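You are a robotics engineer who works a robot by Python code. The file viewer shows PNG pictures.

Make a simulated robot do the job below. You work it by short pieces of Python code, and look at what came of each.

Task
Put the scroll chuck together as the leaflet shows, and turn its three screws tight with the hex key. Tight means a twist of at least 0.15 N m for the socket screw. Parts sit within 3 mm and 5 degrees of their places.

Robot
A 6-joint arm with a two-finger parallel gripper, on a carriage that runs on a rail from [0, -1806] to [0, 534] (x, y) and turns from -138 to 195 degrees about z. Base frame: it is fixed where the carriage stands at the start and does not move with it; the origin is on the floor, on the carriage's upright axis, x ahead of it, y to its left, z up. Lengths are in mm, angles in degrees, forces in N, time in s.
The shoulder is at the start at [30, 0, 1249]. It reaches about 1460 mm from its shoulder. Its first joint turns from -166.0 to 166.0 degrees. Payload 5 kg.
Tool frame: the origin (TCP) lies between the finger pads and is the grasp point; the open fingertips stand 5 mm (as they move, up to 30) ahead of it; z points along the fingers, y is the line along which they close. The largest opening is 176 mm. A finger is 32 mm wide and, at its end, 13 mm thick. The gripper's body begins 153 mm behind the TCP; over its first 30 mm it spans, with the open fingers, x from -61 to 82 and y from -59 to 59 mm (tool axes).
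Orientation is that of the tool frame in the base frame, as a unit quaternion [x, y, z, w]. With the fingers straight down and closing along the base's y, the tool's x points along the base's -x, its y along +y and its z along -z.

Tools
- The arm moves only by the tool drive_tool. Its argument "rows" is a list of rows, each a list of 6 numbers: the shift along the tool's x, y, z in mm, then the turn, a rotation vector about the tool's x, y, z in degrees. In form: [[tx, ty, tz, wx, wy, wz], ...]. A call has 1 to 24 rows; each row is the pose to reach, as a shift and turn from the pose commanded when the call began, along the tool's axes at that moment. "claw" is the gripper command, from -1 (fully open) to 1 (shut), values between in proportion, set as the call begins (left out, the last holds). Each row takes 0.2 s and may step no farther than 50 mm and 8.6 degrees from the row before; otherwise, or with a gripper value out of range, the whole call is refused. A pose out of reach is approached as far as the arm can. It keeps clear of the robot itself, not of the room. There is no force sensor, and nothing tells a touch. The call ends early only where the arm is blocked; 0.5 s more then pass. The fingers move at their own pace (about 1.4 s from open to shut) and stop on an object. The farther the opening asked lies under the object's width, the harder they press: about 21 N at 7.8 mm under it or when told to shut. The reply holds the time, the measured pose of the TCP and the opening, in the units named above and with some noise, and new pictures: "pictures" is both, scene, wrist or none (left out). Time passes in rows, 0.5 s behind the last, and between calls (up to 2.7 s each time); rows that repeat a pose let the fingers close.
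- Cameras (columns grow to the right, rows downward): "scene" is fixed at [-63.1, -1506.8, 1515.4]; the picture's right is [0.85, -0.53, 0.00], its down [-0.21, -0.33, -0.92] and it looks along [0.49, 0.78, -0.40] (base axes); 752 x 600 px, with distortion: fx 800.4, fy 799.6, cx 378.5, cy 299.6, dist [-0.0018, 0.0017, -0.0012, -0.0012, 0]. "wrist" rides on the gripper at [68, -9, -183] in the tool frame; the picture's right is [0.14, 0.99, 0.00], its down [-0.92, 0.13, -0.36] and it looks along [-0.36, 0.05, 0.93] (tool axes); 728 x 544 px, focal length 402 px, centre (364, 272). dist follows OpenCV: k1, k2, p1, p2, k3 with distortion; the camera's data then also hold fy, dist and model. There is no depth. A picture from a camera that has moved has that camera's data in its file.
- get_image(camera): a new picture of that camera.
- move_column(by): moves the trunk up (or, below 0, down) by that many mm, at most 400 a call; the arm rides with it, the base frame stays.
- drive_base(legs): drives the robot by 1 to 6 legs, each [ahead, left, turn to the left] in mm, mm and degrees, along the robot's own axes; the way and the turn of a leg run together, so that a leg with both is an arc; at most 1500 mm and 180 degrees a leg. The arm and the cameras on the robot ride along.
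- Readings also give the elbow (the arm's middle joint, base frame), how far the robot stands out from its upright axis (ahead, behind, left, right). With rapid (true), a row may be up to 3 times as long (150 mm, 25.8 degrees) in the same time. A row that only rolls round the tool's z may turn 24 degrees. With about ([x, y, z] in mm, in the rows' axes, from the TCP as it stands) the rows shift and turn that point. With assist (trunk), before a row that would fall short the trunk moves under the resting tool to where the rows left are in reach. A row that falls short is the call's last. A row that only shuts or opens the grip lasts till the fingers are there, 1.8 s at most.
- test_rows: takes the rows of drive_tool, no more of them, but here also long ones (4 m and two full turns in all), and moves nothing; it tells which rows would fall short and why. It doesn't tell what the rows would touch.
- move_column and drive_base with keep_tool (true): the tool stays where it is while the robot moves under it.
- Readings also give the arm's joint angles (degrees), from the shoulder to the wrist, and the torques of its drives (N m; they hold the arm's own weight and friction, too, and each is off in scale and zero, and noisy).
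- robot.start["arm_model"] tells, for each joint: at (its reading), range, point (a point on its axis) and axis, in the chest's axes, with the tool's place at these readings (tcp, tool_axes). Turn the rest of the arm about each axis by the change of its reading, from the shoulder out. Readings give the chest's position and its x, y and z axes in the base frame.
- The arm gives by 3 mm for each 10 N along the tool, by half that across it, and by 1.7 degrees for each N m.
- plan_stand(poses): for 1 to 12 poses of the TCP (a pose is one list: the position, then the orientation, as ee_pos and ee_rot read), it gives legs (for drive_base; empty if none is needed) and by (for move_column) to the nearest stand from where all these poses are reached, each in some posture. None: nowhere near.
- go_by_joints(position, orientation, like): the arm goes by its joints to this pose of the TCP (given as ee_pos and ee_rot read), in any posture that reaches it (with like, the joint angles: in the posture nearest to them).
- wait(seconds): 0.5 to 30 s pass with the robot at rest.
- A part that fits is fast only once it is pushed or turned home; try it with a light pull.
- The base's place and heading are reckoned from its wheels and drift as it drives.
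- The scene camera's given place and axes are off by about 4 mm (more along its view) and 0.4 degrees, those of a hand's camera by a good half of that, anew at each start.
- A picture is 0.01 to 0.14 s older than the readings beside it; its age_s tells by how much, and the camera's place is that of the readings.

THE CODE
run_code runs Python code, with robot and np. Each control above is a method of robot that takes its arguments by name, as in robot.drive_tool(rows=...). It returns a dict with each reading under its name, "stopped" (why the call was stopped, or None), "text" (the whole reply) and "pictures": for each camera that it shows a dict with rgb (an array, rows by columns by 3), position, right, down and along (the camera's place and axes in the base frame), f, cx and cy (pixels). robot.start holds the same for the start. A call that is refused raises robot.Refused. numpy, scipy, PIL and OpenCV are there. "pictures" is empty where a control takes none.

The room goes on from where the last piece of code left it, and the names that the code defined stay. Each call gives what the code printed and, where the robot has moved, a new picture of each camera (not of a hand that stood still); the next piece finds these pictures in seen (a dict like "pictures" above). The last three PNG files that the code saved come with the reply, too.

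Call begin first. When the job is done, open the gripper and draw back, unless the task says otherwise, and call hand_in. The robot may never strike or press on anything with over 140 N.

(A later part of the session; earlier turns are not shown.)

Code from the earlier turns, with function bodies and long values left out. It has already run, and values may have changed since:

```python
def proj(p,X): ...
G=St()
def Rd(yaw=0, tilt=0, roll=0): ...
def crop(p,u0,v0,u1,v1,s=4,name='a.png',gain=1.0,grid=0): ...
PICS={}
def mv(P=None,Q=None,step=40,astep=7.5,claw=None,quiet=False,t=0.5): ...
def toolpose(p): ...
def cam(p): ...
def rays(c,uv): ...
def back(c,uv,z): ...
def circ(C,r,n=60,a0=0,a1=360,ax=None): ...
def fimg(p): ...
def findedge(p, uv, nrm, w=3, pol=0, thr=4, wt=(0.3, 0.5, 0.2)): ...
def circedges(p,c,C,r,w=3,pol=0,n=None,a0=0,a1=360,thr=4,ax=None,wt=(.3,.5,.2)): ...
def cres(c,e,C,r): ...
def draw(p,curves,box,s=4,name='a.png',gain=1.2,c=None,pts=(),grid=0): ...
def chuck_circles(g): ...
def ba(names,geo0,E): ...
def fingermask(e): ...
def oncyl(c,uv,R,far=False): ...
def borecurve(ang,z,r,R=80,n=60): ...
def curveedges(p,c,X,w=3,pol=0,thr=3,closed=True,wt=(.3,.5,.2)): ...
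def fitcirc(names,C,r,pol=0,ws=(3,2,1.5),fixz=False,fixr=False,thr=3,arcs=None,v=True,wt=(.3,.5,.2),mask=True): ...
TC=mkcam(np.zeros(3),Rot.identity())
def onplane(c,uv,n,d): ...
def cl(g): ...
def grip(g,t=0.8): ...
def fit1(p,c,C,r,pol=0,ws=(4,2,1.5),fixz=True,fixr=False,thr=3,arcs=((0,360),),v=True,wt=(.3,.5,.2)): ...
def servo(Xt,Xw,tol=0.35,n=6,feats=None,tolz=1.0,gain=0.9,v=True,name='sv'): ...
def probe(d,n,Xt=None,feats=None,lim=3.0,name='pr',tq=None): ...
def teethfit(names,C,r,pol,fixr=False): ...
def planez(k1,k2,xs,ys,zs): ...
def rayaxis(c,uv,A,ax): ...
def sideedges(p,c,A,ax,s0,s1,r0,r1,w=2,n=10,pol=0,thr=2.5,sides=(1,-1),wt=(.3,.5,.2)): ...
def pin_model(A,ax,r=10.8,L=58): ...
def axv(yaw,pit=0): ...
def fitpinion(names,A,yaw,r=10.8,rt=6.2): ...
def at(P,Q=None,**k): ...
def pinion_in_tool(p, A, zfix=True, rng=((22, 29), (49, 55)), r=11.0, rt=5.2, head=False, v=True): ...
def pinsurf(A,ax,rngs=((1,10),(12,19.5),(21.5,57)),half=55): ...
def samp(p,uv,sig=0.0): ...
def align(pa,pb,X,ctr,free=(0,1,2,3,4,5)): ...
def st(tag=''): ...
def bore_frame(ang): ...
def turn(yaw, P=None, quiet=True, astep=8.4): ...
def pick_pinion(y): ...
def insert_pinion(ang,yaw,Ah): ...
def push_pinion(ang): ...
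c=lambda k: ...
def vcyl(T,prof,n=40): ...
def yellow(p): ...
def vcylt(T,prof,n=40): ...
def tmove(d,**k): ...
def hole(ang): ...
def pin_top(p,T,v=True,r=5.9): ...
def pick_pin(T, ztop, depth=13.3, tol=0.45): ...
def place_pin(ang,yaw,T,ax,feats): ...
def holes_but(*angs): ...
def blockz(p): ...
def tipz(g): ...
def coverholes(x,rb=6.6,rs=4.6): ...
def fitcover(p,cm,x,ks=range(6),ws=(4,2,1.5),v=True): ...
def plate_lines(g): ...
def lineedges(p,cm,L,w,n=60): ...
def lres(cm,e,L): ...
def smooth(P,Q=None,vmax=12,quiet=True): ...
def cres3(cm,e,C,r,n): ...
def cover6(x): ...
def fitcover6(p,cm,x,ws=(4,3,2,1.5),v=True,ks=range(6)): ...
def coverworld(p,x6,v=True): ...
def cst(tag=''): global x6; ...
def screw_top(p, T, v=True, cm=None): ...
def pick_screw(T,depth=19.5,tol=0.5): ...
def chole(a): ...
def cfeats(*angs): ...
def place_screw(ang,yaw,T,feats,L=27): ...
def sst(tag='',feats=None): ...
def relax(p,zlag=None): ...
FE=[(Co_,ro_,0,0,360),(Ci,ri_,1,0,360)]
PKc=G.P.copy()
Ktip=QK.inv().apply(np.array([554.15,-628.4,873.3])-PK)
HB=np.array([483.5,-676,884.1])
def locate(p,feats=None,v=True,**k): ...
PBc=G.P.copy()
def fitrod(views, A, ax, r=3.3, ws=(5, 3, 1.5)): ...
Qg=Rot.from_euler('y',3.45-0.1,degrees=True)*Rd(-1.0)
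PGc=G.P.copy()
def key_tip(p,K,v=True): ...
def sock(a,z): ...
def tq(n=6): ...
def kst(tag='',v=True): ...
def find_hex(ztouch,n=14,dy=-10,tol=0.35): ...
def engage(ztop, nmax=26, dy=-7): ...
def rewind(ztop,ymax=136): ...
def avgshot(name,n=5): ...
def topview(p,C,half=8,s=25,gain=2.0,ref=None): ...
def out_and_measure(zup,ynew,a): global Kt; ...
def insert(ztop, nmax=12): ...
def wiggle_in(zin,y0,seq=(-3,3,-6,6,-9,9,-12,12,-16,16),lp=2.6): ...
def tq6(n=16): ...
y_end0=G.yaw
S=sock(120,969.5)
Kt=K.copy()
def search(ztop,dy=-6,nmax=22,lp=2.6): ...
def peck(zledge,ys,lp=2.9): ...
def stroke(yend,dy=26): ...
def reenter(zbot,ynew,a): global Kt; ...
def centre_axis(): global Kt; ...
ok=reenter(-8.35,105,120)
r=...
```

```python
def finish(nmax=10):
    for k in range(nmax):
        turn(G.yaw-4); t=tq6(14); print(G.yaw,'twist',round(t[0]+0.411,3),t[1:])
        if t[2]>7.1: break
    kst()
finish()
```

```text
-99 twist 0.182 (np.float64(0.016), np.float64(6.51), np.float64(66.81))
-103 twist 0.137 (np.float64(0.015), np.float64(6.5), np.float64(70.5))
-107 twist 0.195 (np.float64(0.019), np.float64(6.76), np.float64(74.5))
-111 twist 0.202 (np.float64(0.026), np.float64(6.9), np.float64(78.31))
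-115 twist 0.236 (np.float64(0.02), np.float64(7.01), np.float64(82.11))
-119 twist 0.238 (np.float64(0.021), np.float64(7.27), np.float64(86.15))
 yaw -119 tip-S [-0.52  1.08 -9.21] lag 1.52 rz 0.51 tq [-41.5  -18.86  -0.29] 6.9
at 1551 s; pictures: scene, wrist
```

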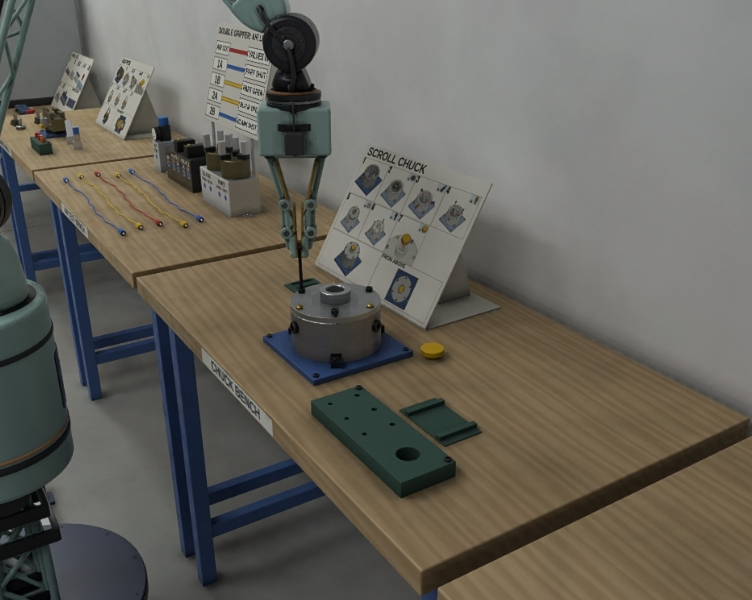

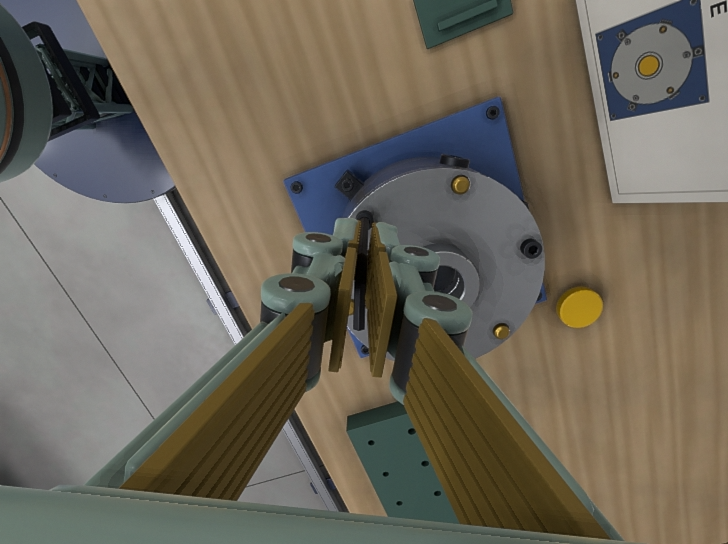

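```python
turn(G.yaw-4); t=tq6(20); print(G.yaw,'twist',round(t[0]+0.411,3),t[1:]); y_end120=G.yaw
def ease():
    for k in range(5):
        turn(G.yaw+(4 if k==0 else 2)); t=tq6(8); print('ease',G.yaw,round(t[0]+0.411,3),t[2])
        if t[0]+0.411<0.05: break
ease()
mv(G.P+[0,0,14],step=3,quiet=True); kst('out'); print('free',tq6(16))
mv(G.P+[0,0,1101-G.P[2]],quiet=True)
S=sock(240,969.5)
turn(126,[S[0],S[1],1102]); print(G.last['joint angles'])
mv(G.P+[12,20,-18],quiet=True)
p=avgshot('kt'); K=key_tip(p,Kt,v=False); K=key_tip(p,K)
u,v=proj(TC,Kt); crop(p,u-50,v-50,u+50,v+50,8,'a.png',gain=1.3)
```

```text
-123 twist 0.271 (np.float64(0.018), np.float64(7.67), np.float64(90.21))
ease -119 0.167 6.5
ease -117 0.09 5.9
ease -115 0.067 5.9
ease -113 -0.013 5.9
out yaw -113 tip-S [0.32 0.15 4.51] lag 1.25 rz -0.22 tq [-41.85 -20.59  -0.35] 5.9
free (np.float64(-0.397), np.float64(0.014), np.float64(5.9), np.float64(80.4))
[41.4, 21.1, 0.0, 110.1, -0.2, 48.8, -167.2]
key tip [-1.48  0.12 96.35] 7 10
at 1603 s; pictures: scene, wrist, a.png
```

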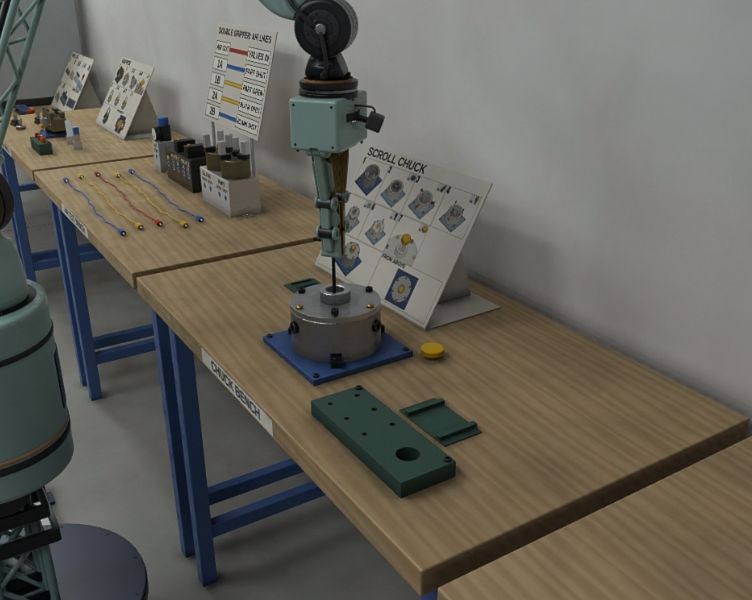

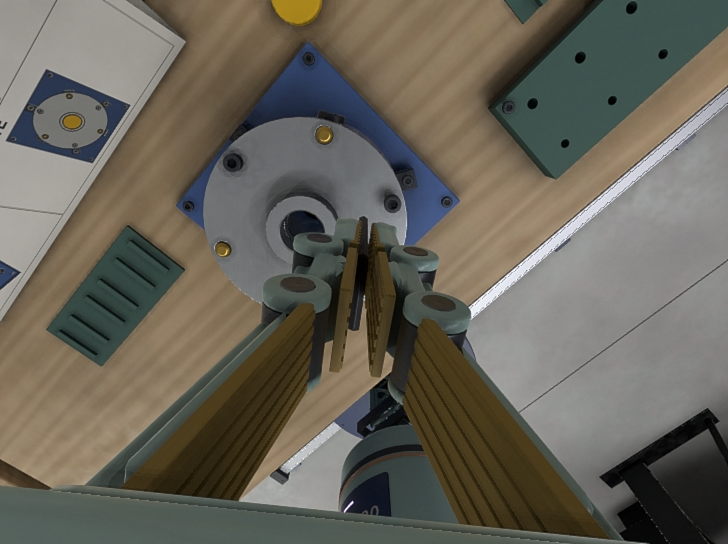

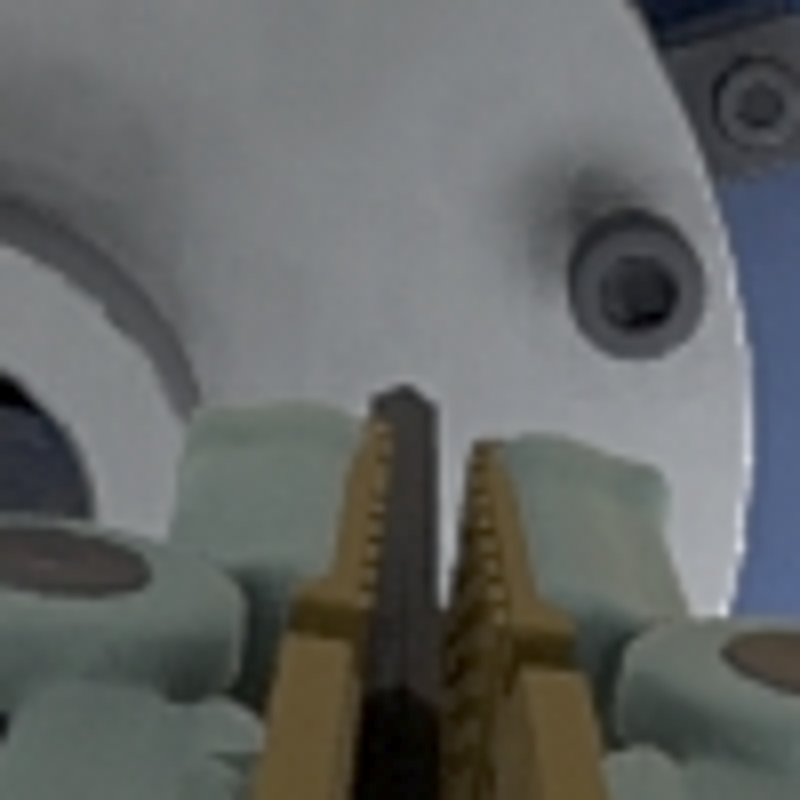

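```python
Kt=K.copy()
mv(G.P+[-12,-20,0],quiet=True)
at([S[0],S[1],S[2]+96.35+7],step=12,quiet=True)
servo(Kt,S+[0,0,3],tol=0.4,tolz=0.9,n=6,gain=0.7,feats=FE,v=False)
print(peck(-0.7,[126,114,102,90,78]))
```

```text
peck yaw 126 tip-S [ 0.36  0.14 -0.41] lag 3.49 rz -0.12 tq [-44.15 -18.12  -0.33] 5.9
peck yaw 114 tip-S [-0.01  0.29 -0.43] lag 3.47 rz 0.18 tq [-46.27 -19.15  -0.47] 5.9
peck yaw 102 tip-S [-0.78  0.24 -0.65] lag 3.24 rz 0.12 tq [-45.68 -18.22  -0.33] 5.9
peck yaw 90 tip-S [ 0.48 -0.35 -0.53] lag 3.37 rz -0.02 tq [-44.73 -17.67  -0.42] 5.9
peck yaw 78 tip-S [ 0.37  0.23 -1.05] lag 3.74 rz 0.21 tq [-43.49 -19.14  -0.26] 5.9
False
at 1645 s; pictures: scene, wrist
```

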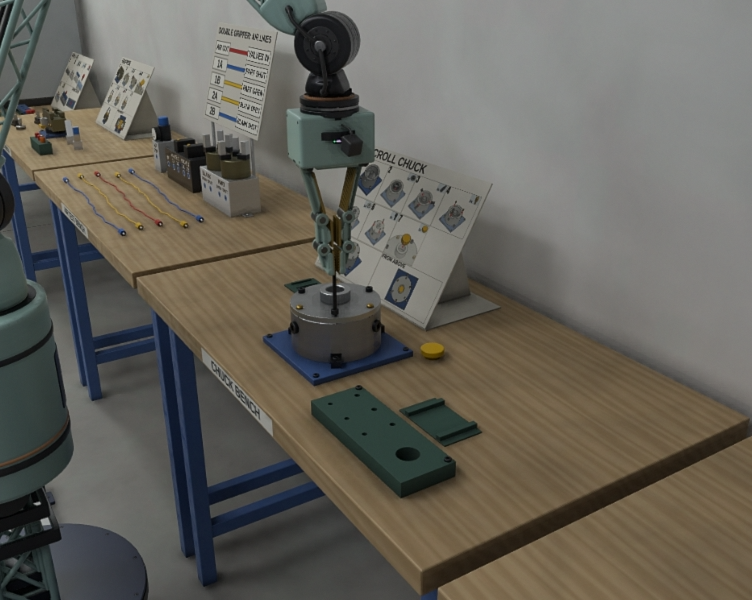

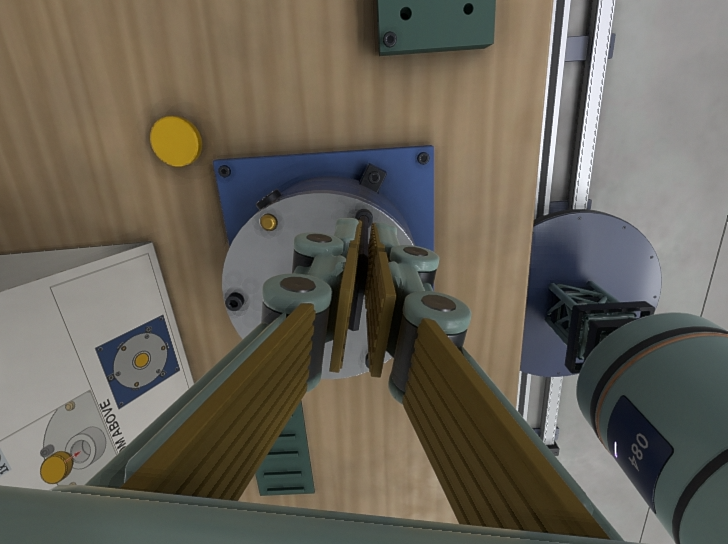

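```python
Kt=out_and_measure(3.5,84,240).copy()
servo(Kt,S+[0,0,2.5],tol=0.4,tolz=0.9,n=6,gain=0.7,feats=FE,v=False)
print(peck(-0.7,[84,72,96,108,120]))
```

```text
out yaw 84 tip-S [0.34 0.   3.89] lag 0.7 rz -0.03 tq [-49.05 -21.33  -0.35] 5.9
key tip [-1.25  0.13 96.35] 7 10
peck yaw 84 tip-S [ 0.3  -0.24 -0.85] lag 3.05 rz -0.06 tq [-43.95 -18.31  -0.46] 5.9
peck yaw 72 tip-S [ 0.18  0.06 -1.21] lag 3.58 rz -0.21 tq [-43.94 -18.87  -0.43] 5.9
peck yaw 96 tip-S [-0.26 -0.15 -0.82] lag 3.08 rz -0.27 tq [-45.55 -17.98  -0.5 ] 5.9
peck yaw 108 tip-S [ 0.02  0.23 -0.96] lag 3.84 rz -0.21 tq [-43.33 -17.65  -0.34] 5.9
peck yaw 120 tip-S [-0.24 -0.15 -5.32] lag 2.18 rz -0.14 tq [-47.01 -19.18  -0.46] 5.9
True
at 1689 s; pictures: scene, wrist
```

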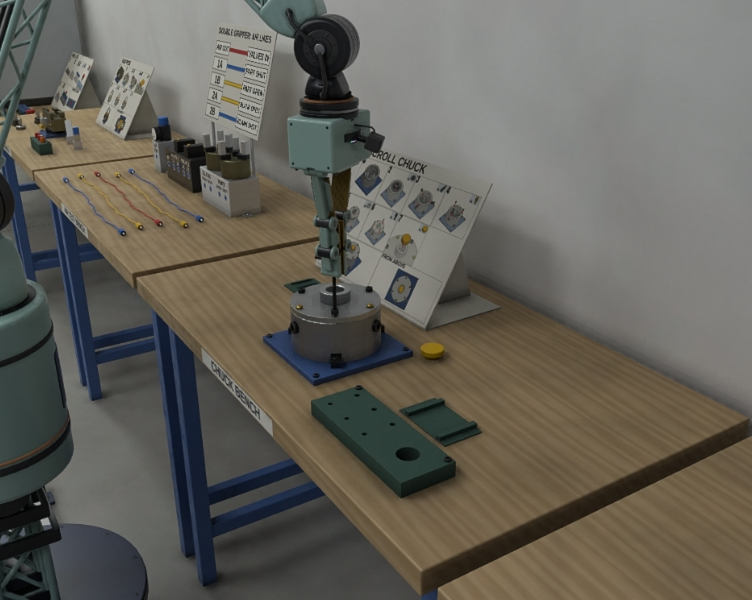

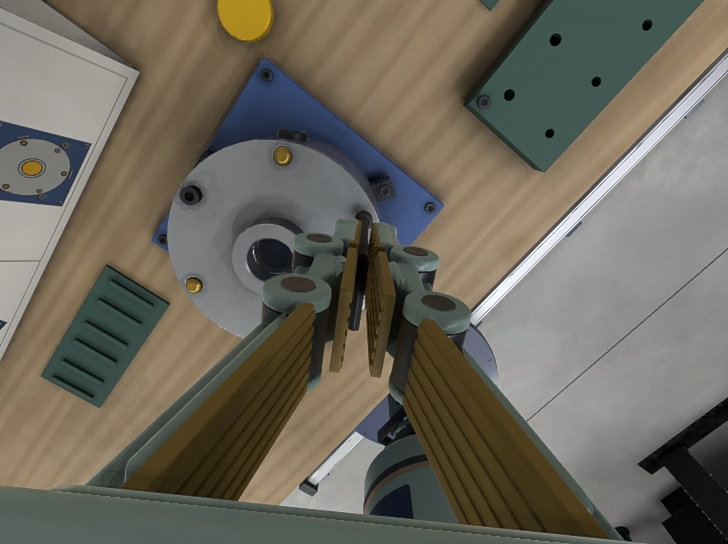

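```python
centre_axis()
r=stroke(-199,dy=40)
if not r:
    ok=reenter(-6.4,105,240); print(ok)
    if ok:
        centre_axis(); r=stroke(-199,dy=40)
        if not r:
            ok=reenter(-7.5,105,240); print(ok)
```

```text
centred yaw 120 tip-S [-0.04 -0.47 -5.18] lag 2.31 rz -0.1 tq [-46.94 -18.88  -0.49] 5.9
 yaw 80 tip-S [ 0.05  0.14 -5.5 ] lag 1.99 rz -0.18 tq [-47.4  -17.87  -0.36] 5.9
 yaw 40 tip-S [ 0.43  0.51 -6.07] lag 1.42 rz -0.09 tq [-47.58 -18.45  -0.3 ] 5.9
 yaw 0 tip-S [-0.11  0.46 -6.25] lag 1.25 rz -0.31 tq [-47.08 -17.56  -0.46] 5.9
 yaw -40 tip-S [-0.25  0.67 -6.38] lag 1.11 rz -0.17 tq [-46.74 -19.83  -0.43] 5.9
 yaw -80 tip-S [-0.06  1.17 -6.25] lag 1.24 rz -0.31 tq [-46.97 -19.98  -0.37] 5.9
 yaw -120 tip-S [ 0.45  0.95 -6.22] lag 1.28 rz -0.05 tq [-49.32 -20.54  -0.35] 5.9
 yaw -160 tip-S [ 0.78  0.34 -6.39] lag 1.1 rz -0.15 tq [-47.66 -18.41  -0.41] 5.9
 yaw -199 tip-S [ 0.07  0.18 -6.86] lag 0.64 rz 0.17 tq [-50.24 -20.51  -0.42] 5.9
out yaw 105 tip-S [-0.05 -0.41  3.54] lag 1.24 rz -0.39 tq [-49.58 -21.13  -0.35] 5.9
key tip [-0.53  0.05 96.35] 7 10
in? yaw 105 tip-S [ 0.24  0.1  -6.37] lag 2.56 rz 0.11 tq [-45.67 -18.99  -0.38] 5.9
True
centred yaw 105 tip-S [ 0.4  -0.41 -6.36] lag 2.57 rz 0.11 tq [-46.53 -19.81  -0.54] 5.9
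 yaw 65 tip-S [ 0.77  0.27 -6.84] lag 2.09 rz 0.16 tq [-46.66 -19.6   -0.54] 5.9
 yaw 25 tip-S [ 1.19  0.64 -7.44] lag 1.49 rz -0.12 tq [-47.3  -19.13  -0.37] 5.9
 yaw -15 tip-S [ 0.83  0.05 -7.24] lag 1.69 rz -0.21 tq [-47.53 -18.26  -0.32] 5.9
 yaw -55 tip-S [ 0.49  0.69 -7.37] lag 1.56 rz -0.11 tq [-47.85 -18.88  -0.51] 5.9
 yaw -95 tip-S [ 0.85  1.3  -7.31] lag 1.62 rz -0.29 tq [-47.87 -20.15  -0.31] 5.9
 yaw -135 tip-S [ 1.24  0.57 -7.43] lag 1.51 rz -0.14 tq [-46.95 -20.69  -0.38] 5.9
 yaw -175 tip-S [ 1.46  0.14 -7.61] lag 1.32 rz -0.01 tq [-49.57 -20.44  -0.53] 5.9
 yaw -199 tip-S [ 1.48 -0.56 -7.99] lag 0.94 rz -0.02 tq [-46.87 -19.05  -0.34] 5.9
out yaw 105 tip-S [0.81 0.12 2.64] lag 1.43 rz -0.08 tq [-48.83 -20.54  -0.13] 5.9
key tip [ 0.   -0.2  96.35] 0 10
in? yaw 105 tip-S [-0.01 -0.18 -2.65] lag 3.0 rz 0.13 tq [-46.87 -20.69  -0.55] 5.9
False
at 1748 s; pictures: scene, wrist
```

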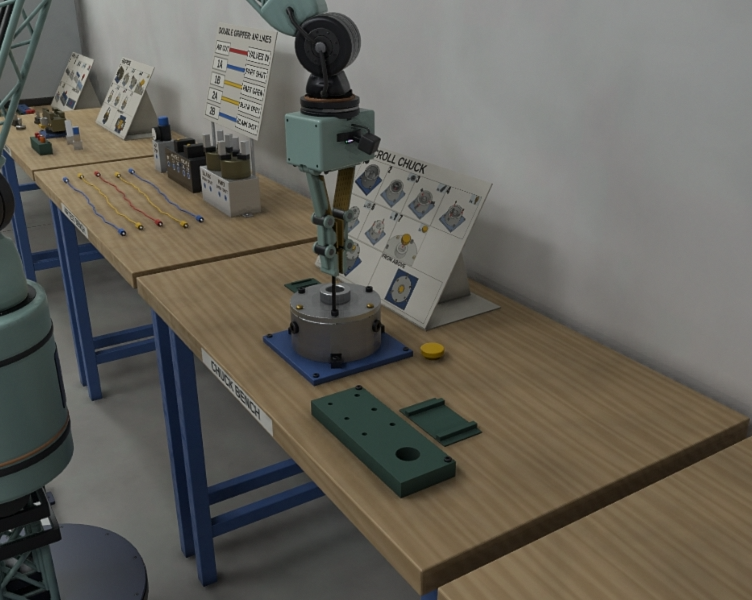

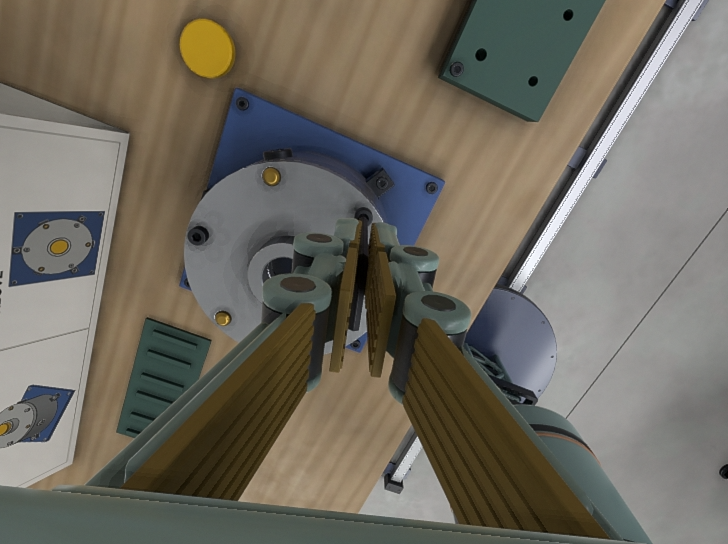

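```python
out_and_measure(2.0,105,240)
p=PICS['kt']
for x0 in (-2,-1,0,1): key_tip(p,[x0,0,96.35])
u,v=proj(TC,Kt); crop(p,u-30,v-20,u+30,v+40,12,'a.png',gain=1.3)
```

```text
out yaw 105 tip-S [-0.24 -0.06  3.09] lag 1.39 rz 0.11 tq [-49.29 -21.27  -0.38] 5.9
key tip [ 0.   -0.24 96.35] 0 10
key tip [-2.23  0.15 96.35] 7 10
key tip [-2.22  0.15 96.35] 7 10
key tip [ 0.   -0.24 96.35] 0 10
key tip [ 1.   -0.43 96.35] 0 9
at 1752 s; pictures: scene, wrist, a.png
```

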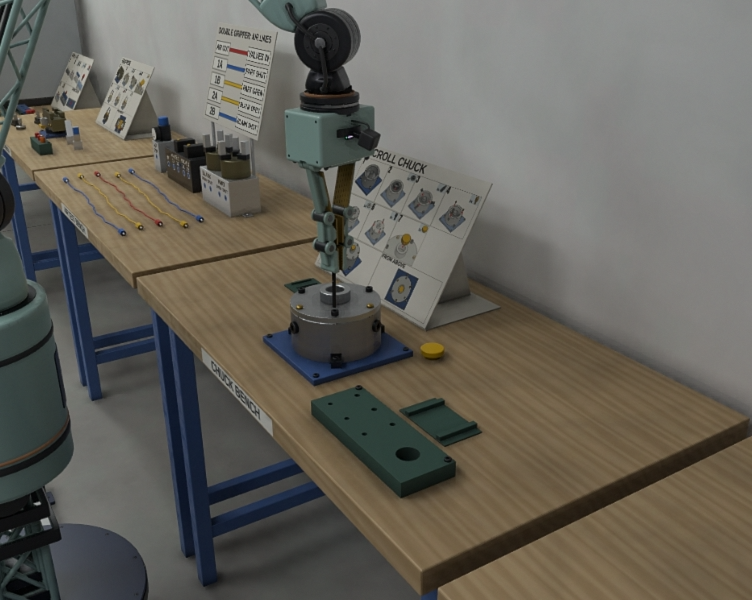

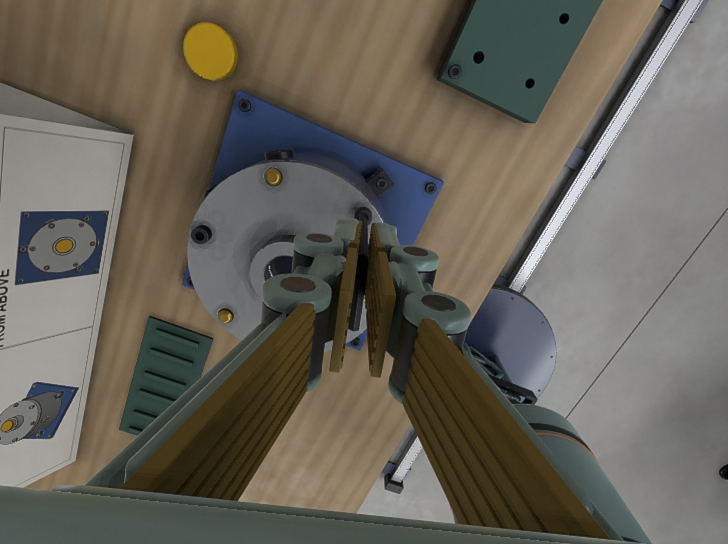

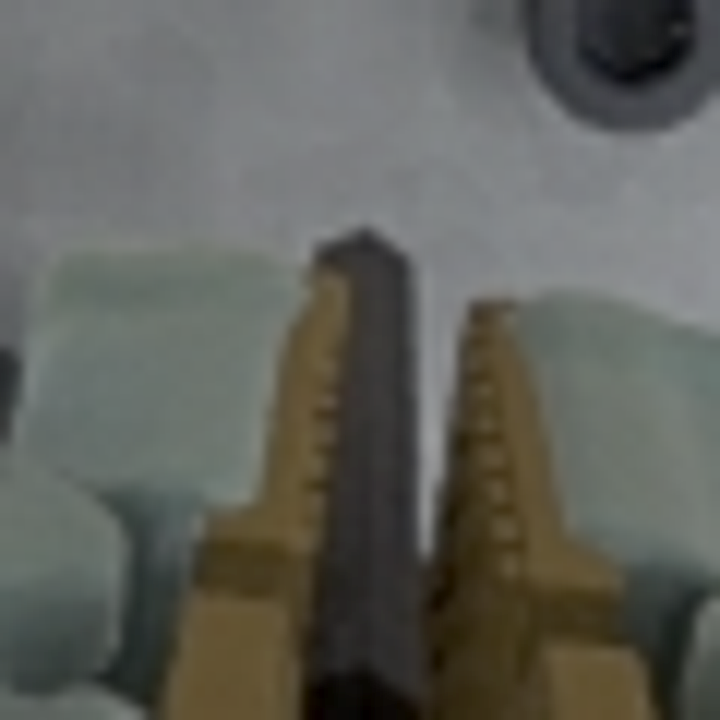

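```python
_kt0=key_tip
def key_tip(p,K,v=True):
    for x0 in (K[0],K[0]-1.3,K[0]+1.3,K[0]-2.6):
        K1=_kt0(p,[x0,K[1],K[2]],v=False)
        if K1[0]!=x0: return _kt0(p,K1,v=v)
    print('tip not found'); return np.array(K,float)
Kt=np.array([-2.22,0.15,96.35])
servo(Kt,S+[0,0,0.5],tol=0.4,tolz=0.9,n=6,gain=0.7,feats=FE,v=False)
ok=peck(-3.2,[105,102,108,99,111]); print(ok)
if ok:
    centre_axis(); r=stroke(-199,dy=26); print(r)
```

```text
peck yaw 105 tip-S [-0.18  0.1  -7.52] lag 2.48 rz 0.15 tq [-46.29 -19.5   -0.32] 5.9
True
centred yaw 105 tip-S [-0.63  0.29 -7.51] lag 2.5 rz 0.13 tq [-44.96 -17.7   -0.49] 5.9
 yaw 79 tip-S [-0.17  0.48 -7.7 ] lag 2.31 rz -0.06 tq [-45.08 -18.28  -0.48] 5.9
 yaw 53 tip-S [ 0.28  0.51 -8.14] lag 1.87 rz 0.09 tq [-45.64 -17.84  -0.42] 5.9
 yaw 27 tip-S [ 0.3   0.56 -8.58] lag 1.43 rz 0.02 tq [-47.1  -18.73  -0.46] 5.9
 yaw 1 tip-S [ 0.68  0.33 -8.47] lag 1.54 rz -0.07 tq [-47.76 -18.74  -0.53] 5.9
 yaw -25 tip-S [ 0.54 -0.03 -8.47] lag 1.54 rz 0.07 tq [-46.75 -18.53  -0.42] 5.9
 yaw -51 tip-S [ 0.56 -0.36 -8.55] lag 1.46 rz 0.03 tq [-47.47 -18.87  -0.29] 5.9
 yaw -77 tip-S [ 0.19  0.08 -8.53] lag 1.48 rz -0.13 tq [-47.29 -18.76  -0.35] 5.9
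 yaw -103 tip-S [ 0.24 -0.14 -8.51] lag 1.5 rz -0.1 tq [-47.05 -18.82  -0.44] 5.9
 yaw -129 tip-S [ 0.34 -0.03 -8.63] lag 1.38 rz -0.07 tq [-46.71 -17.69  -0.47] 5.9
 yaw -155 tip-S [ 0.67 -0.57 -8.64] lag 1.37 rz -0.02 tq [-49.61 -21.56  -0.33] 5.9
 yaw -181 tip-S [ 0.69 -0.87 -8.84] lag 1.17 rz 0.18 tq [-49.79 -21.43  -0.28] 5.9
 yaw -199 tip-S [ 0.46 -0.97 -9.04] lag 0.98 rz 0.17 tq [-49.94 -19.78  -0.44] 5.9
False
at 1783 s; pictures: scene, wrist
```

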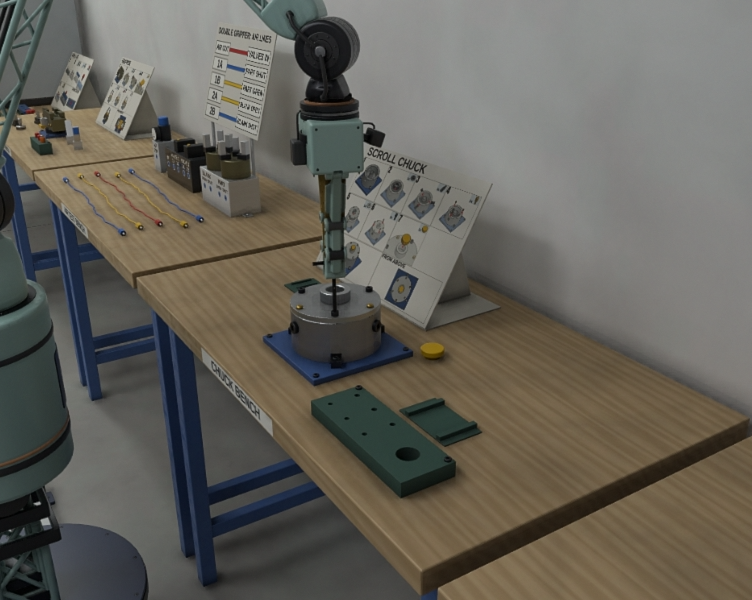

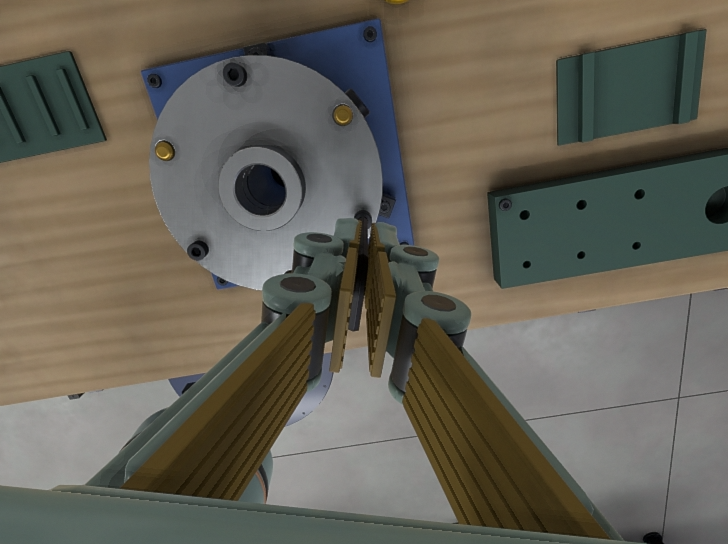

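```python
ok=reenter(-8.6,105,240); print(ok)
if not ok: ok=peck(-4.3,[105,102,108,99,111]); print(ok)
if ok:
    centre_axis(); r=stroke(-199,dy=10); print(r)
```

```text
out yaw 105 tip-S [ 0.23 -0.46 -0.07] lag -0.17 rz -0.03 tq [-49.64 -20.27  -0.33] 5.9
key tip [-1.29  0.02 96.35] 7 10
in? yaw 105 tip-S [ 0.19 -0.01 -8.59] lag 1.97 rz -0.07 tq [-47.65 -19.1   -0.24] 5.9
True
centred yaw 105 tip-S [ 0.17 -0.62 -8.6 ] lag 1.96 rz -0.06 tq [-47.98 -18.96  -0.41] 5.9
 yaw 95 tip-S [ 0.2  -0.19 -8.71] lag 1.85 rz 0.05 tq [-48.61 -18.91  -0.32] 5.9
 yaw 85 tip-S [ 0.41  0.62 -8.73] lag 1.83 rz 0.3 tq [-47.02 -19.39  -0.45] 5.9
 yaw 75 tip-S [ 0.47  0.58 -8.89] lag 1.67 rz -0.13 tq [-48.07 -19.55  -0.39] 5.9
 yaw 65 tip-S [ 0.61  0.56 -9.11] lag 1.45 rz -0.04 tq [-47.53 -20.3   -0.46] 5.9
 yaw 55 tip-S [ 0.65  0.43 -9.26] lag 1.3 rz 0.11 tq [-47.56 -19.69  -0.32] 5.9
 yaw 45 tip-S [ 0.94  0.5  -9.4 ] lag 1.16 rz -0.01 tq [-48.18 -19.79  -0.48] 5.9
 yaw 35 tip-S [ 0.94  0.44 -9.37] lag 1.19 rz 0.15 tq [-47.18 -19.23  -0.5 ] 5.9
 yaw 25 tip-S [ 1.11  0.26 -9.85] lag 0.71 rz -0.14 tq [-45.91 -19.84  -0.36] 5.9
 yaw 15 tip-S [ 0.91  0.4  -9.6 ] lag 0.96 rz -0.11 tq [-46.77 -19.31  -0.37] 5.9
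 yaw 5 tip-S [ 0.8   0.08 -9.43] lag 1.13 rz -0.14 tq [-48.85 -20.35  -0.37] 5.9
 yaw -5 tip-S [-0.05  0.31 -9.58] lag 0.99 rz -0.0 tq [-47.7  -18.15  -0.3 ] 5.9
 yaw -15 tip-S [-0.02  0.45 -9.54] lag 1.02 rz -0.13 tq [-47.25 -19.64  -0.31] 5.9
 yaw -25 tip-S [ 0.05  0.26 -9.66] lag 0.9 rz -0.08 tq [-47.24 -19.38  -0.53] 5.9
 yaw -35 tip-S [ 0.08  0.13 -9.71] lag 0.85 rz 0.05 tq [-46.98 -18.76  -0.45] 5.9
 yaw -45 tip-S [ 0.03  0.55 -9.71] lag 0.85 rz 0.18 tq [-48.98 -21.34  -0.28] 5.9
 yaw -55 tip-S [ 0.18  0.78 -9.64] lag 0.92 rz -0.11 tq [-50.35 -20.25  -0.41] 5.9
 yaw -65 tip-S [ 0.24  0.92 -9.62] lag 0.94 rz -0.01 tq [-49.9  -20.68  -0.43] 5.9
 yaw -75 tip-S [ 0.25  0.89 -9.57] lag 0.99 rz -0.11 tq [-49.1  -21.38  -0.55] 5.9
 yaw -85 tip-S [ 0.5   0.64 -9.57] lag 0.99 rz 0.13 tq [-49.54 -20.51  -0.32] 5.9
 yaw -95 tip-S [ 0.62  0.39 -9.53] lag 1.03 rz 0.29 tq [-48.79 -21.82  -0.45] 5.9
 yaw -105 tip-S [ 0.48  0.39 -9.55] lag 1.01 rz 0.08 tq [-50.25 -20.56  -0.47] 5.9
 yaw -115 tip-S [ 0.7   0.75 -9.54] lag 1.03 rz 0.28 tq [-49.2  -20.33  -0.47] 5.9
 yaw -125 tip-S [ 1.06  0.79 -9.54] lag 1.02 rz -0.09 tq [-49.78 -21.48  -0.49] 5.9
 yaw -135 tip-S [ 1.19  0.61 -9.68] lag 0.88 rz 0.08 tq [-49.07 -20.96  -0.46] 5.9
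 yaw -145 tip-S [ 1.36  0.32 -9.5 ] lag 1.06 rz 0.16 tq [-48.55 -19.64  -0.38] 5.9
 yaw -155 tip-S [ 1.49  0.1  -9.58] lag 0.98 rz 0.35 tq [-49.02 -20.37  -0.37] 5.9
 yaw -165 tip-S [ 1.55 -0.16 -9.66] lag 0.9 rz -0.1 tq [-49.69 -20.54  -0.31] 5.9
 yaw -175 tip-S [ 1.25 -0.21 -9.82] lag 0.74 rz 0.26 tq [-49.49 -20.33  -0.48] 5.9
 yaw -185 tip-S [ 1.25 -0.32 -9.86] lag 0.7 rz 0.06 tq [-48.72 -19.98  -0.33] 5.9
 yaw -195 tip-S [ 1.14  0.02 -9.94] lag 0.62 rz 0.11 tq [-49.29 -19.29  -0.28] 5.9
 yaw -199 tip-S [  1.16   0.3  -10.03] lag 0.53 rz 0.35 tq [-49.25 -17.63  -0.26] 5.9
False
at 1837 s; pictures: scene, wrist
```

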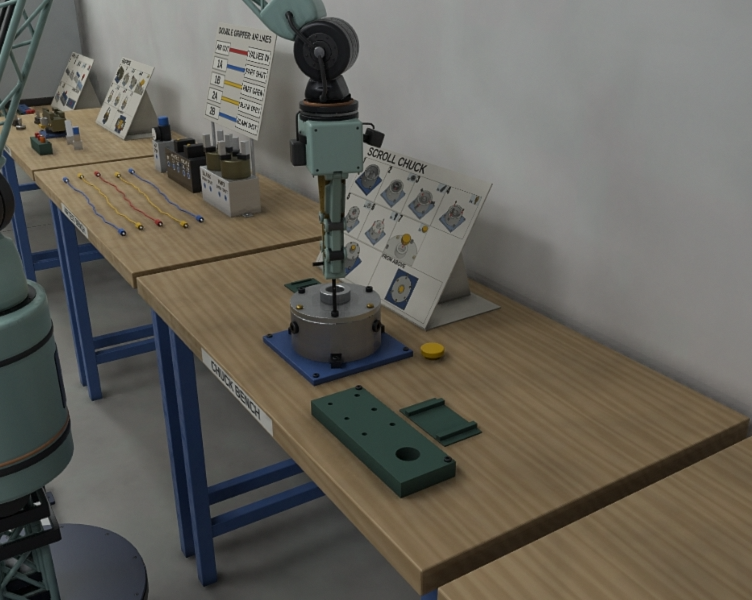

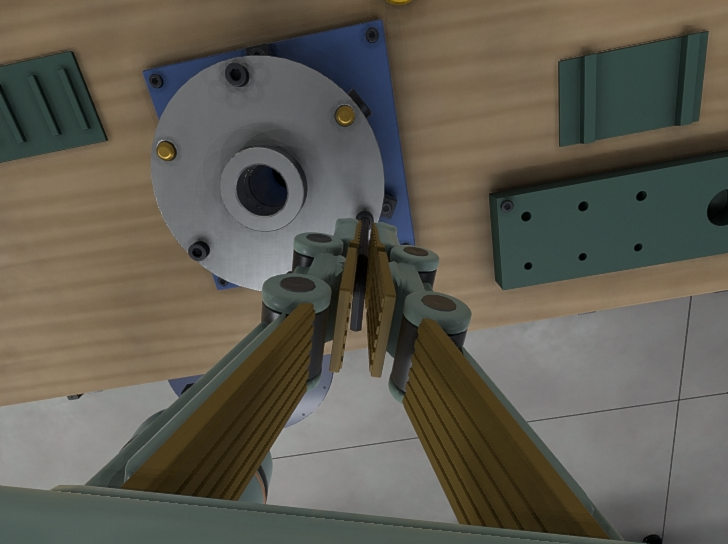

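```python
t=tq6(14); print(G.yaw,'twist',round(t[0]+0.405,3),t[1:])
turn(G.yaw+4); t=tq6(8); print(G.yaw,'twist',round(t[0]+0.405,3),t[1:])
ok=reenter(-9.6,105,240); print(ok)
if not ok: ok=peck(-5.3,[105,102,108,99,111]); print(ok)
if ok:
    centre_axis(); r=stroke(G.yaw-80,dy=8); print(r)
```

```text
-199 twist 0.061 (np.float64(0.021), np.float64(5.9), np.float64(157.46))
-195 twist 0.009 (np.float64(0.019), np.float64(5.9), np.float64(154.1))
out yaw 105 tip-S [0.98 0.79 0.47] lag 1.37 rz -0.12 tq [-48.8  -20.64  -0.57] 5.9
key tip [-1.33  0.16 96.35] 7 10
in? yaw 105 tip-S [ 0.44 -0.13 -4.83] lag 3.13 rz -0.14 tq [-46.35 -19.14  -0.41] 5.9
False
peck yaw 105 tip-S [-0.32  0.01 -8.36] lag 1.95 rz -0.13 tq [-49.   -20.65  -0.5 ] 5.9
True
centred yaw 105 tip-S [-0.31 -0.3  -8.71] lag 1.6 rz -0.14 tq [-49.67 -19.93  -0.55] 5.9
 yaw 97 tip-S [ 0.31 -0.13 -8.56] lag 1.75 rz 0.26 tq [-49.75 -20.04  -0.31] 5.9
 yaw 89 tip-S [ 0.58  0.07 -8.83] lag 1.48 rz 0.1 tq [-50.5  -18.01  -0.34] 6.3
 yaw 81 tip-S [ 0.83 -0.11 -8.75] lag 1.56 rz 0.2 tq [-46.65 -17.95  -0.24] 6.3
 yaw 73 tip-S [ 0.96 -0.01 -8.91] lag 1.4 rz -0.01 tq [-47.21 -18.1   -0.11] 6.3
check (np.float64(-0.205), np.float64(0.011), np.float64(6.3), np.float64(-114.9))
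resistance
True
at 1883 s; pictures: scene, wrist
```

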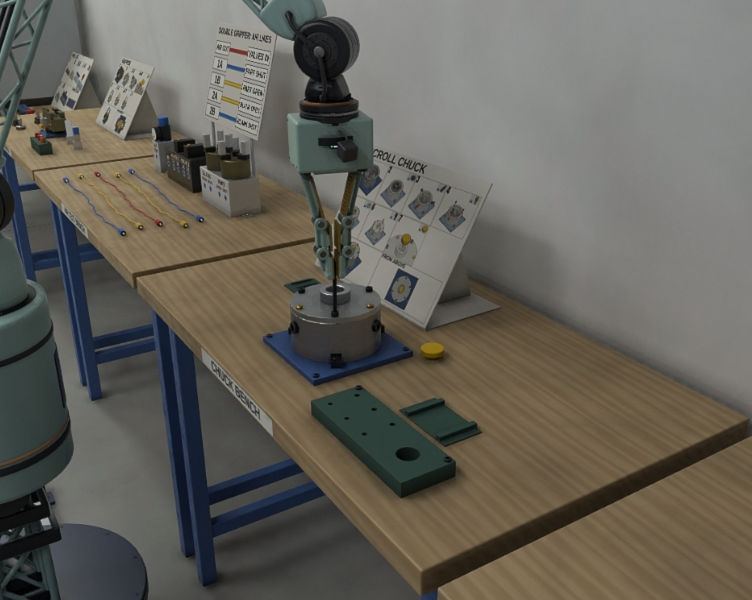

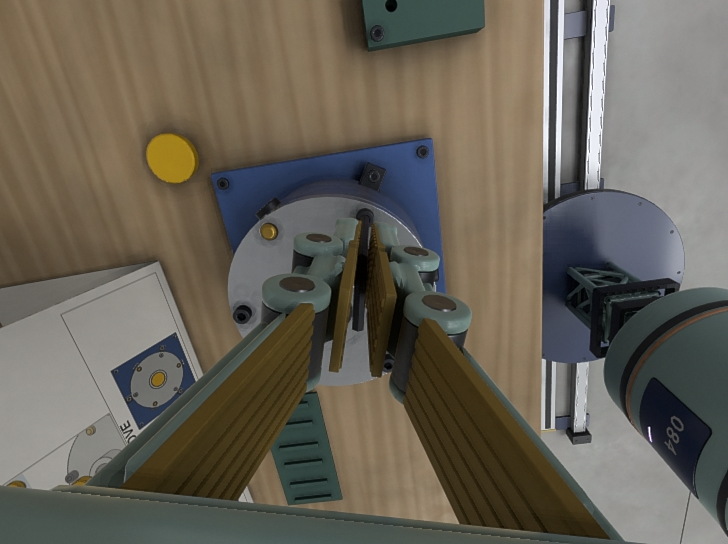

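```python
mv(G.P+[0,0,-0.6],quiet=True)
for k in range(10):
    turn(G.yaw-4); t=tq6(16); print(G.yaw,'twist',round(t[0]+0.405,3),t[1:])
    if t[2]>7.4: break
kst(); y_end240=G.yaw
```

```text
69 twist 0.194 (np.float64(0.02), np.float64(6.69), np.float64(-110.56))
65 twist 0.174 (np.float64(0.017), np.float64(7.1), np.float64(-106.85))
61 twist 0.209 (np.float64(0.025), np.float64(7.1), np.float64(-102.29))
57 twist 0.229 (np.float64(0.023), np.float64(6.78), np.float64(-98.82))
53 twist 0.203 (np.float64(0.022), np.float64(7.27), np.float64(-94.62))
49 twist 0.259 (np.float64(0.018), np.float64(7.75), np.float64(-90.58))
 yaw 49 tip-S [ 1.14 -0.73 -9.61] lag 1.3 rz 0.15 tq [-45.92 -17.02  -0.21] 7.6
at 1940 s; pictures: scene, wrist
```

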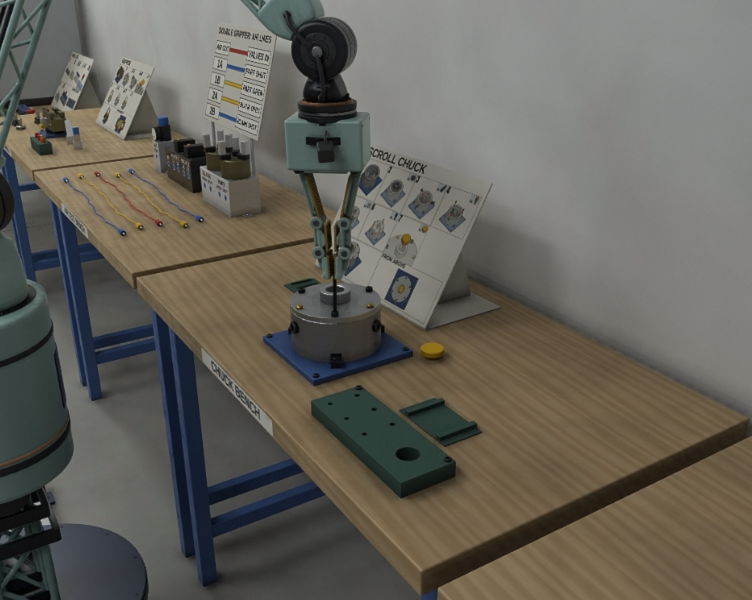

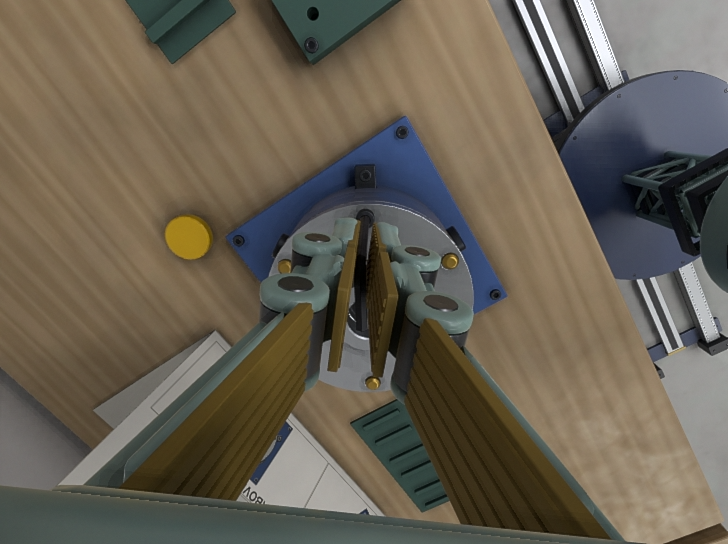

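```python
turn(G.yaw-3); t=tq6(20); print(G.yaw,'twist',round(t[0]+0.405,3),t[1:]); y_end240=G.yaw
ease()
mv(G.P+[0,0,14],step=3,quiet=True); kst('out'); print('free',tq6(16))
mv(G.P+[0,0,1101-G.P[2]],quiet=True)
print(y_end0,y_end120,y_end240)
print('PGc',PGc,'PBc',PBc,'PKc',PKc,'Qg',Qg.as_quat(),Rd(0).as_quat(),'Ktip',Ktip,HB)
```

```text
46 twist 0.254 (np.float64(0.01), np.float64(8.37), np.float64(-87.44))
ease 50 0.23 6.8
ease 52 0.122 6.2
ease 54 0.1 5.8
ease 56 0.07 5.8
ease 58 0.01 5.8
out yaw 58 tip-S [-0.61  1.22  3.47] lag 0.37 rz -0.21 tq [-48.82 -20.28  -0.49] 5.8
free (np.float64(-0.394), np.float64(0.011), np.float64(5.8), np.float64(-99.0))
-185 -123 46
PGc [ 490.7  -674.53  960.62] PBc [ 485.54 -653.03  932.95] PKc [ 555.75 -695.86  895.87] Qg [ 0.01  1.   -0.   -0.03] [0. 1. 0. 0.] Ktip [33.5  -0.35 64.58] [ 483.5 -676.   884.1]
at 1987 s; pictures: scene, wrist
```

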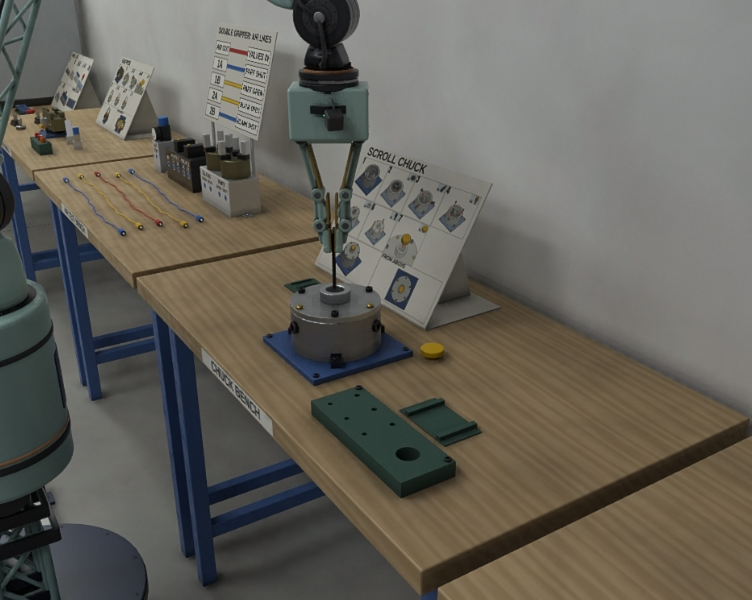

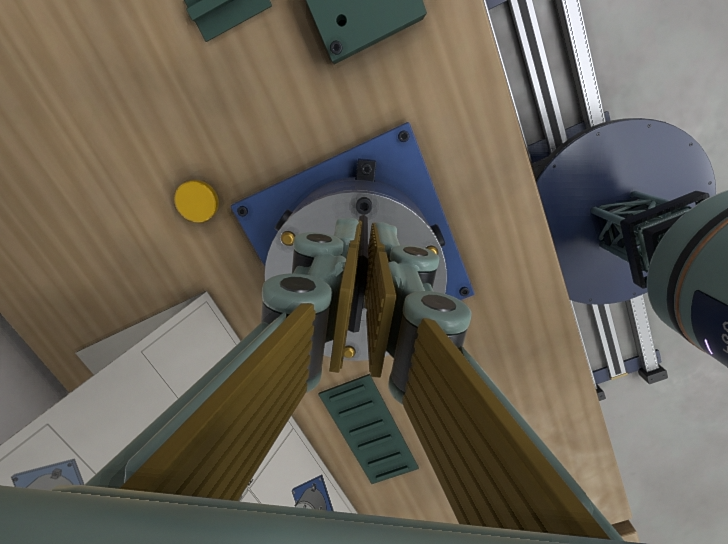

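```python
def recheck(a,y0):
    global S,Kt
    S=sock(a,969.5)
    mv(G.P+[0,0,1101-G.P[2]],quiet=True)
    turn(y0,[S[0],S[1],1102])
    at([S[0],S[1],S[2]+96.35+6],step=12,quiet=True)
    Kt=out_and_measure(2.0,y0,a).copy()
    servo(Kt,S+[0,0,-1.5],tol=0.4,tolz=0.9,n=6,gain=0.7,feats=FE,v=False)
    ok=peck(-5.2,[y0,y0+2,y0-2,y0+4,y0-4,y0+6,y0-6])
    if not ok: print('not in'); return False
    centre_axis()
    for k in range(8):
        turn(G.yaw-3); t=tq6(12); print(G.yaw,'twist',round(t[0]+0.4,3),t[1:])
        if t[2]>7.6: break
    ease()
    mv(G.P+[0,0,14],step=3,quiet=True); kst('out')
    return True
print(recheck(0,4))
```

```text
out yaw 4 tip-S [-0.31 -0.28  2.59] lag 0.89 rz 0.12 tq [-53.47 -21.89  -0.45] 5.8
key tip [-0.58  0.01 96.35] 7 10
peck yaw 4 tip-S [-0.37 -0.31 -5.13] lag 3.27 rz 0.08 tq [-49.88 -19.21  -0.38] 5.8
peck yaw 6 tip-S [-0.17 -0.3  -5.18] lag 3.22 rz -0.1 tq [-48.39 -17.38  -0.52] 5.8
peck yaw 2 tip-S [-0.08  0.01 -5.12] lag 3.29 rz 0.03 tq [-49.21 -19.4   -0.31] 5.8
peck yaw 8 tip-S [ 0.47 -0.28 -9.85] lag 2.15 rz 0.03 tq [-52.59 -19.96  -0.49] 5.8
centred yaw 8 tip-S [ 0.1  -0.2  -9.83] lag 2.17 rz 0.07 tq [-52.6  -20.05  -0.37] 5.8
5 twist 0.003 (np.float64(0.024), np.float64(5.8), np.float64(-37.0))
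2 twist 0.036 (np.float64(0.018), np.float64(5.8), np.float64(-34.13))
-1 twist 0.115 (np.float64(0.016), np.float64(6.3), np.float64(-31.14))
-4 twist 0.162 (np.float64(0.015), np.float64(6.6), np.float64(-28.13))
-7 twist 0.23 (np.float64(0.02), np.float64(7.05), np.float64(-25.5))
-10 twist 0.227 (np.float64(0.023), np.float64(7.33), np.float64(-22.01))
-13 twist 0.241 (np.float64(0.014), np.float64(7.63), np.float64(-18.53))
ease -9 0.128 6.1
ease -7 0.096 6.1
ease -5 0.014 6.1
out yaw -5 tip-S [ 0.7  -0.24  3.47] lag 1.47 rz 0.13 tq [-53.72 -22.62  -0.43] 6.1
True
at 2099 s; pictures: scene, wrist
```

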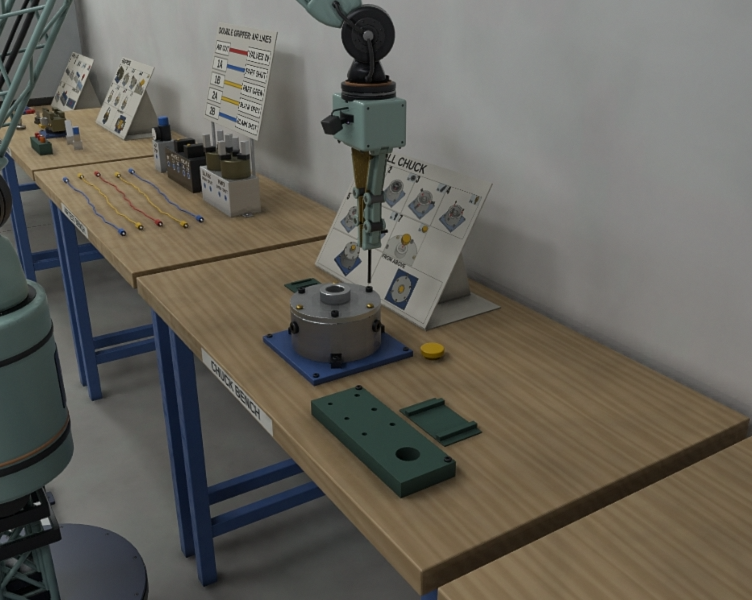

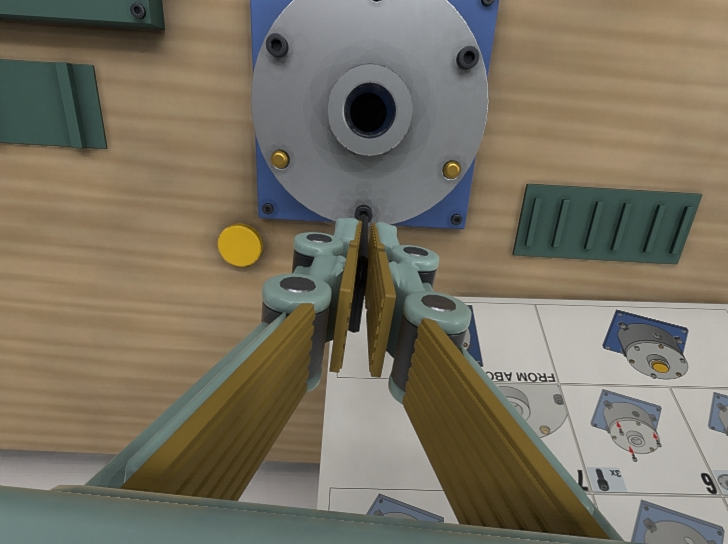

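```python
print(recheck(120,12))
```

```text
out yaw 12 tip-S [-0.47 -0.17  2.5 ] lag 0.8 rz 0.05 tq [-42.95 -20.01  -0.4 ] 6.1
key tip [-0.55  0.03 96.35] 7 10
peck yaw 12 tip-S [  0.06   0.24 -10.41] lag 2.49 rz 0.07 tq [-41.91 -18.04  -0.46] 6.1
centred yaw 12 tip-S [ -0.46   0.11 -10.43] lag 2.47 rz 0.06 tq [-41.76 -17.69  -0.43] 6.1
9 twist 0.018 (np.float64(0.016), np.float64(6.1), np.float64(-41.5))
6 twist 0.067 (np.float64(0.027), np.float64(6.1), np.float64(-38.31))
3 twist 0.103 (np.float64(0.018), np.float64(6.5), np.float64(-35.64))
0 twist 0.181 (np.float64(0.021), np.float64(6.7), np.float64(-32.52))
-3 twist 0.229 (np.float64(0.02), np.float64(7.0), np.float64(-28.87))
-6 twist 0.244 (np.float64(0.018), np.float64(7.3), np.float64(-25.72))
-9 twist 0.242 (np.float64(0.018), np.float64(7.67), np.float64(-22.88))
ease -5 0.076 6.2
ease -3 0.045 6.2
out yaw -3 tip-S [0.91 0.37 1.81] lag 0.71 rz -0.06 tq [-42.94 -20.27  -0.4 ] 6.2
True
at 2186 s; pictures: scene, wrist
```

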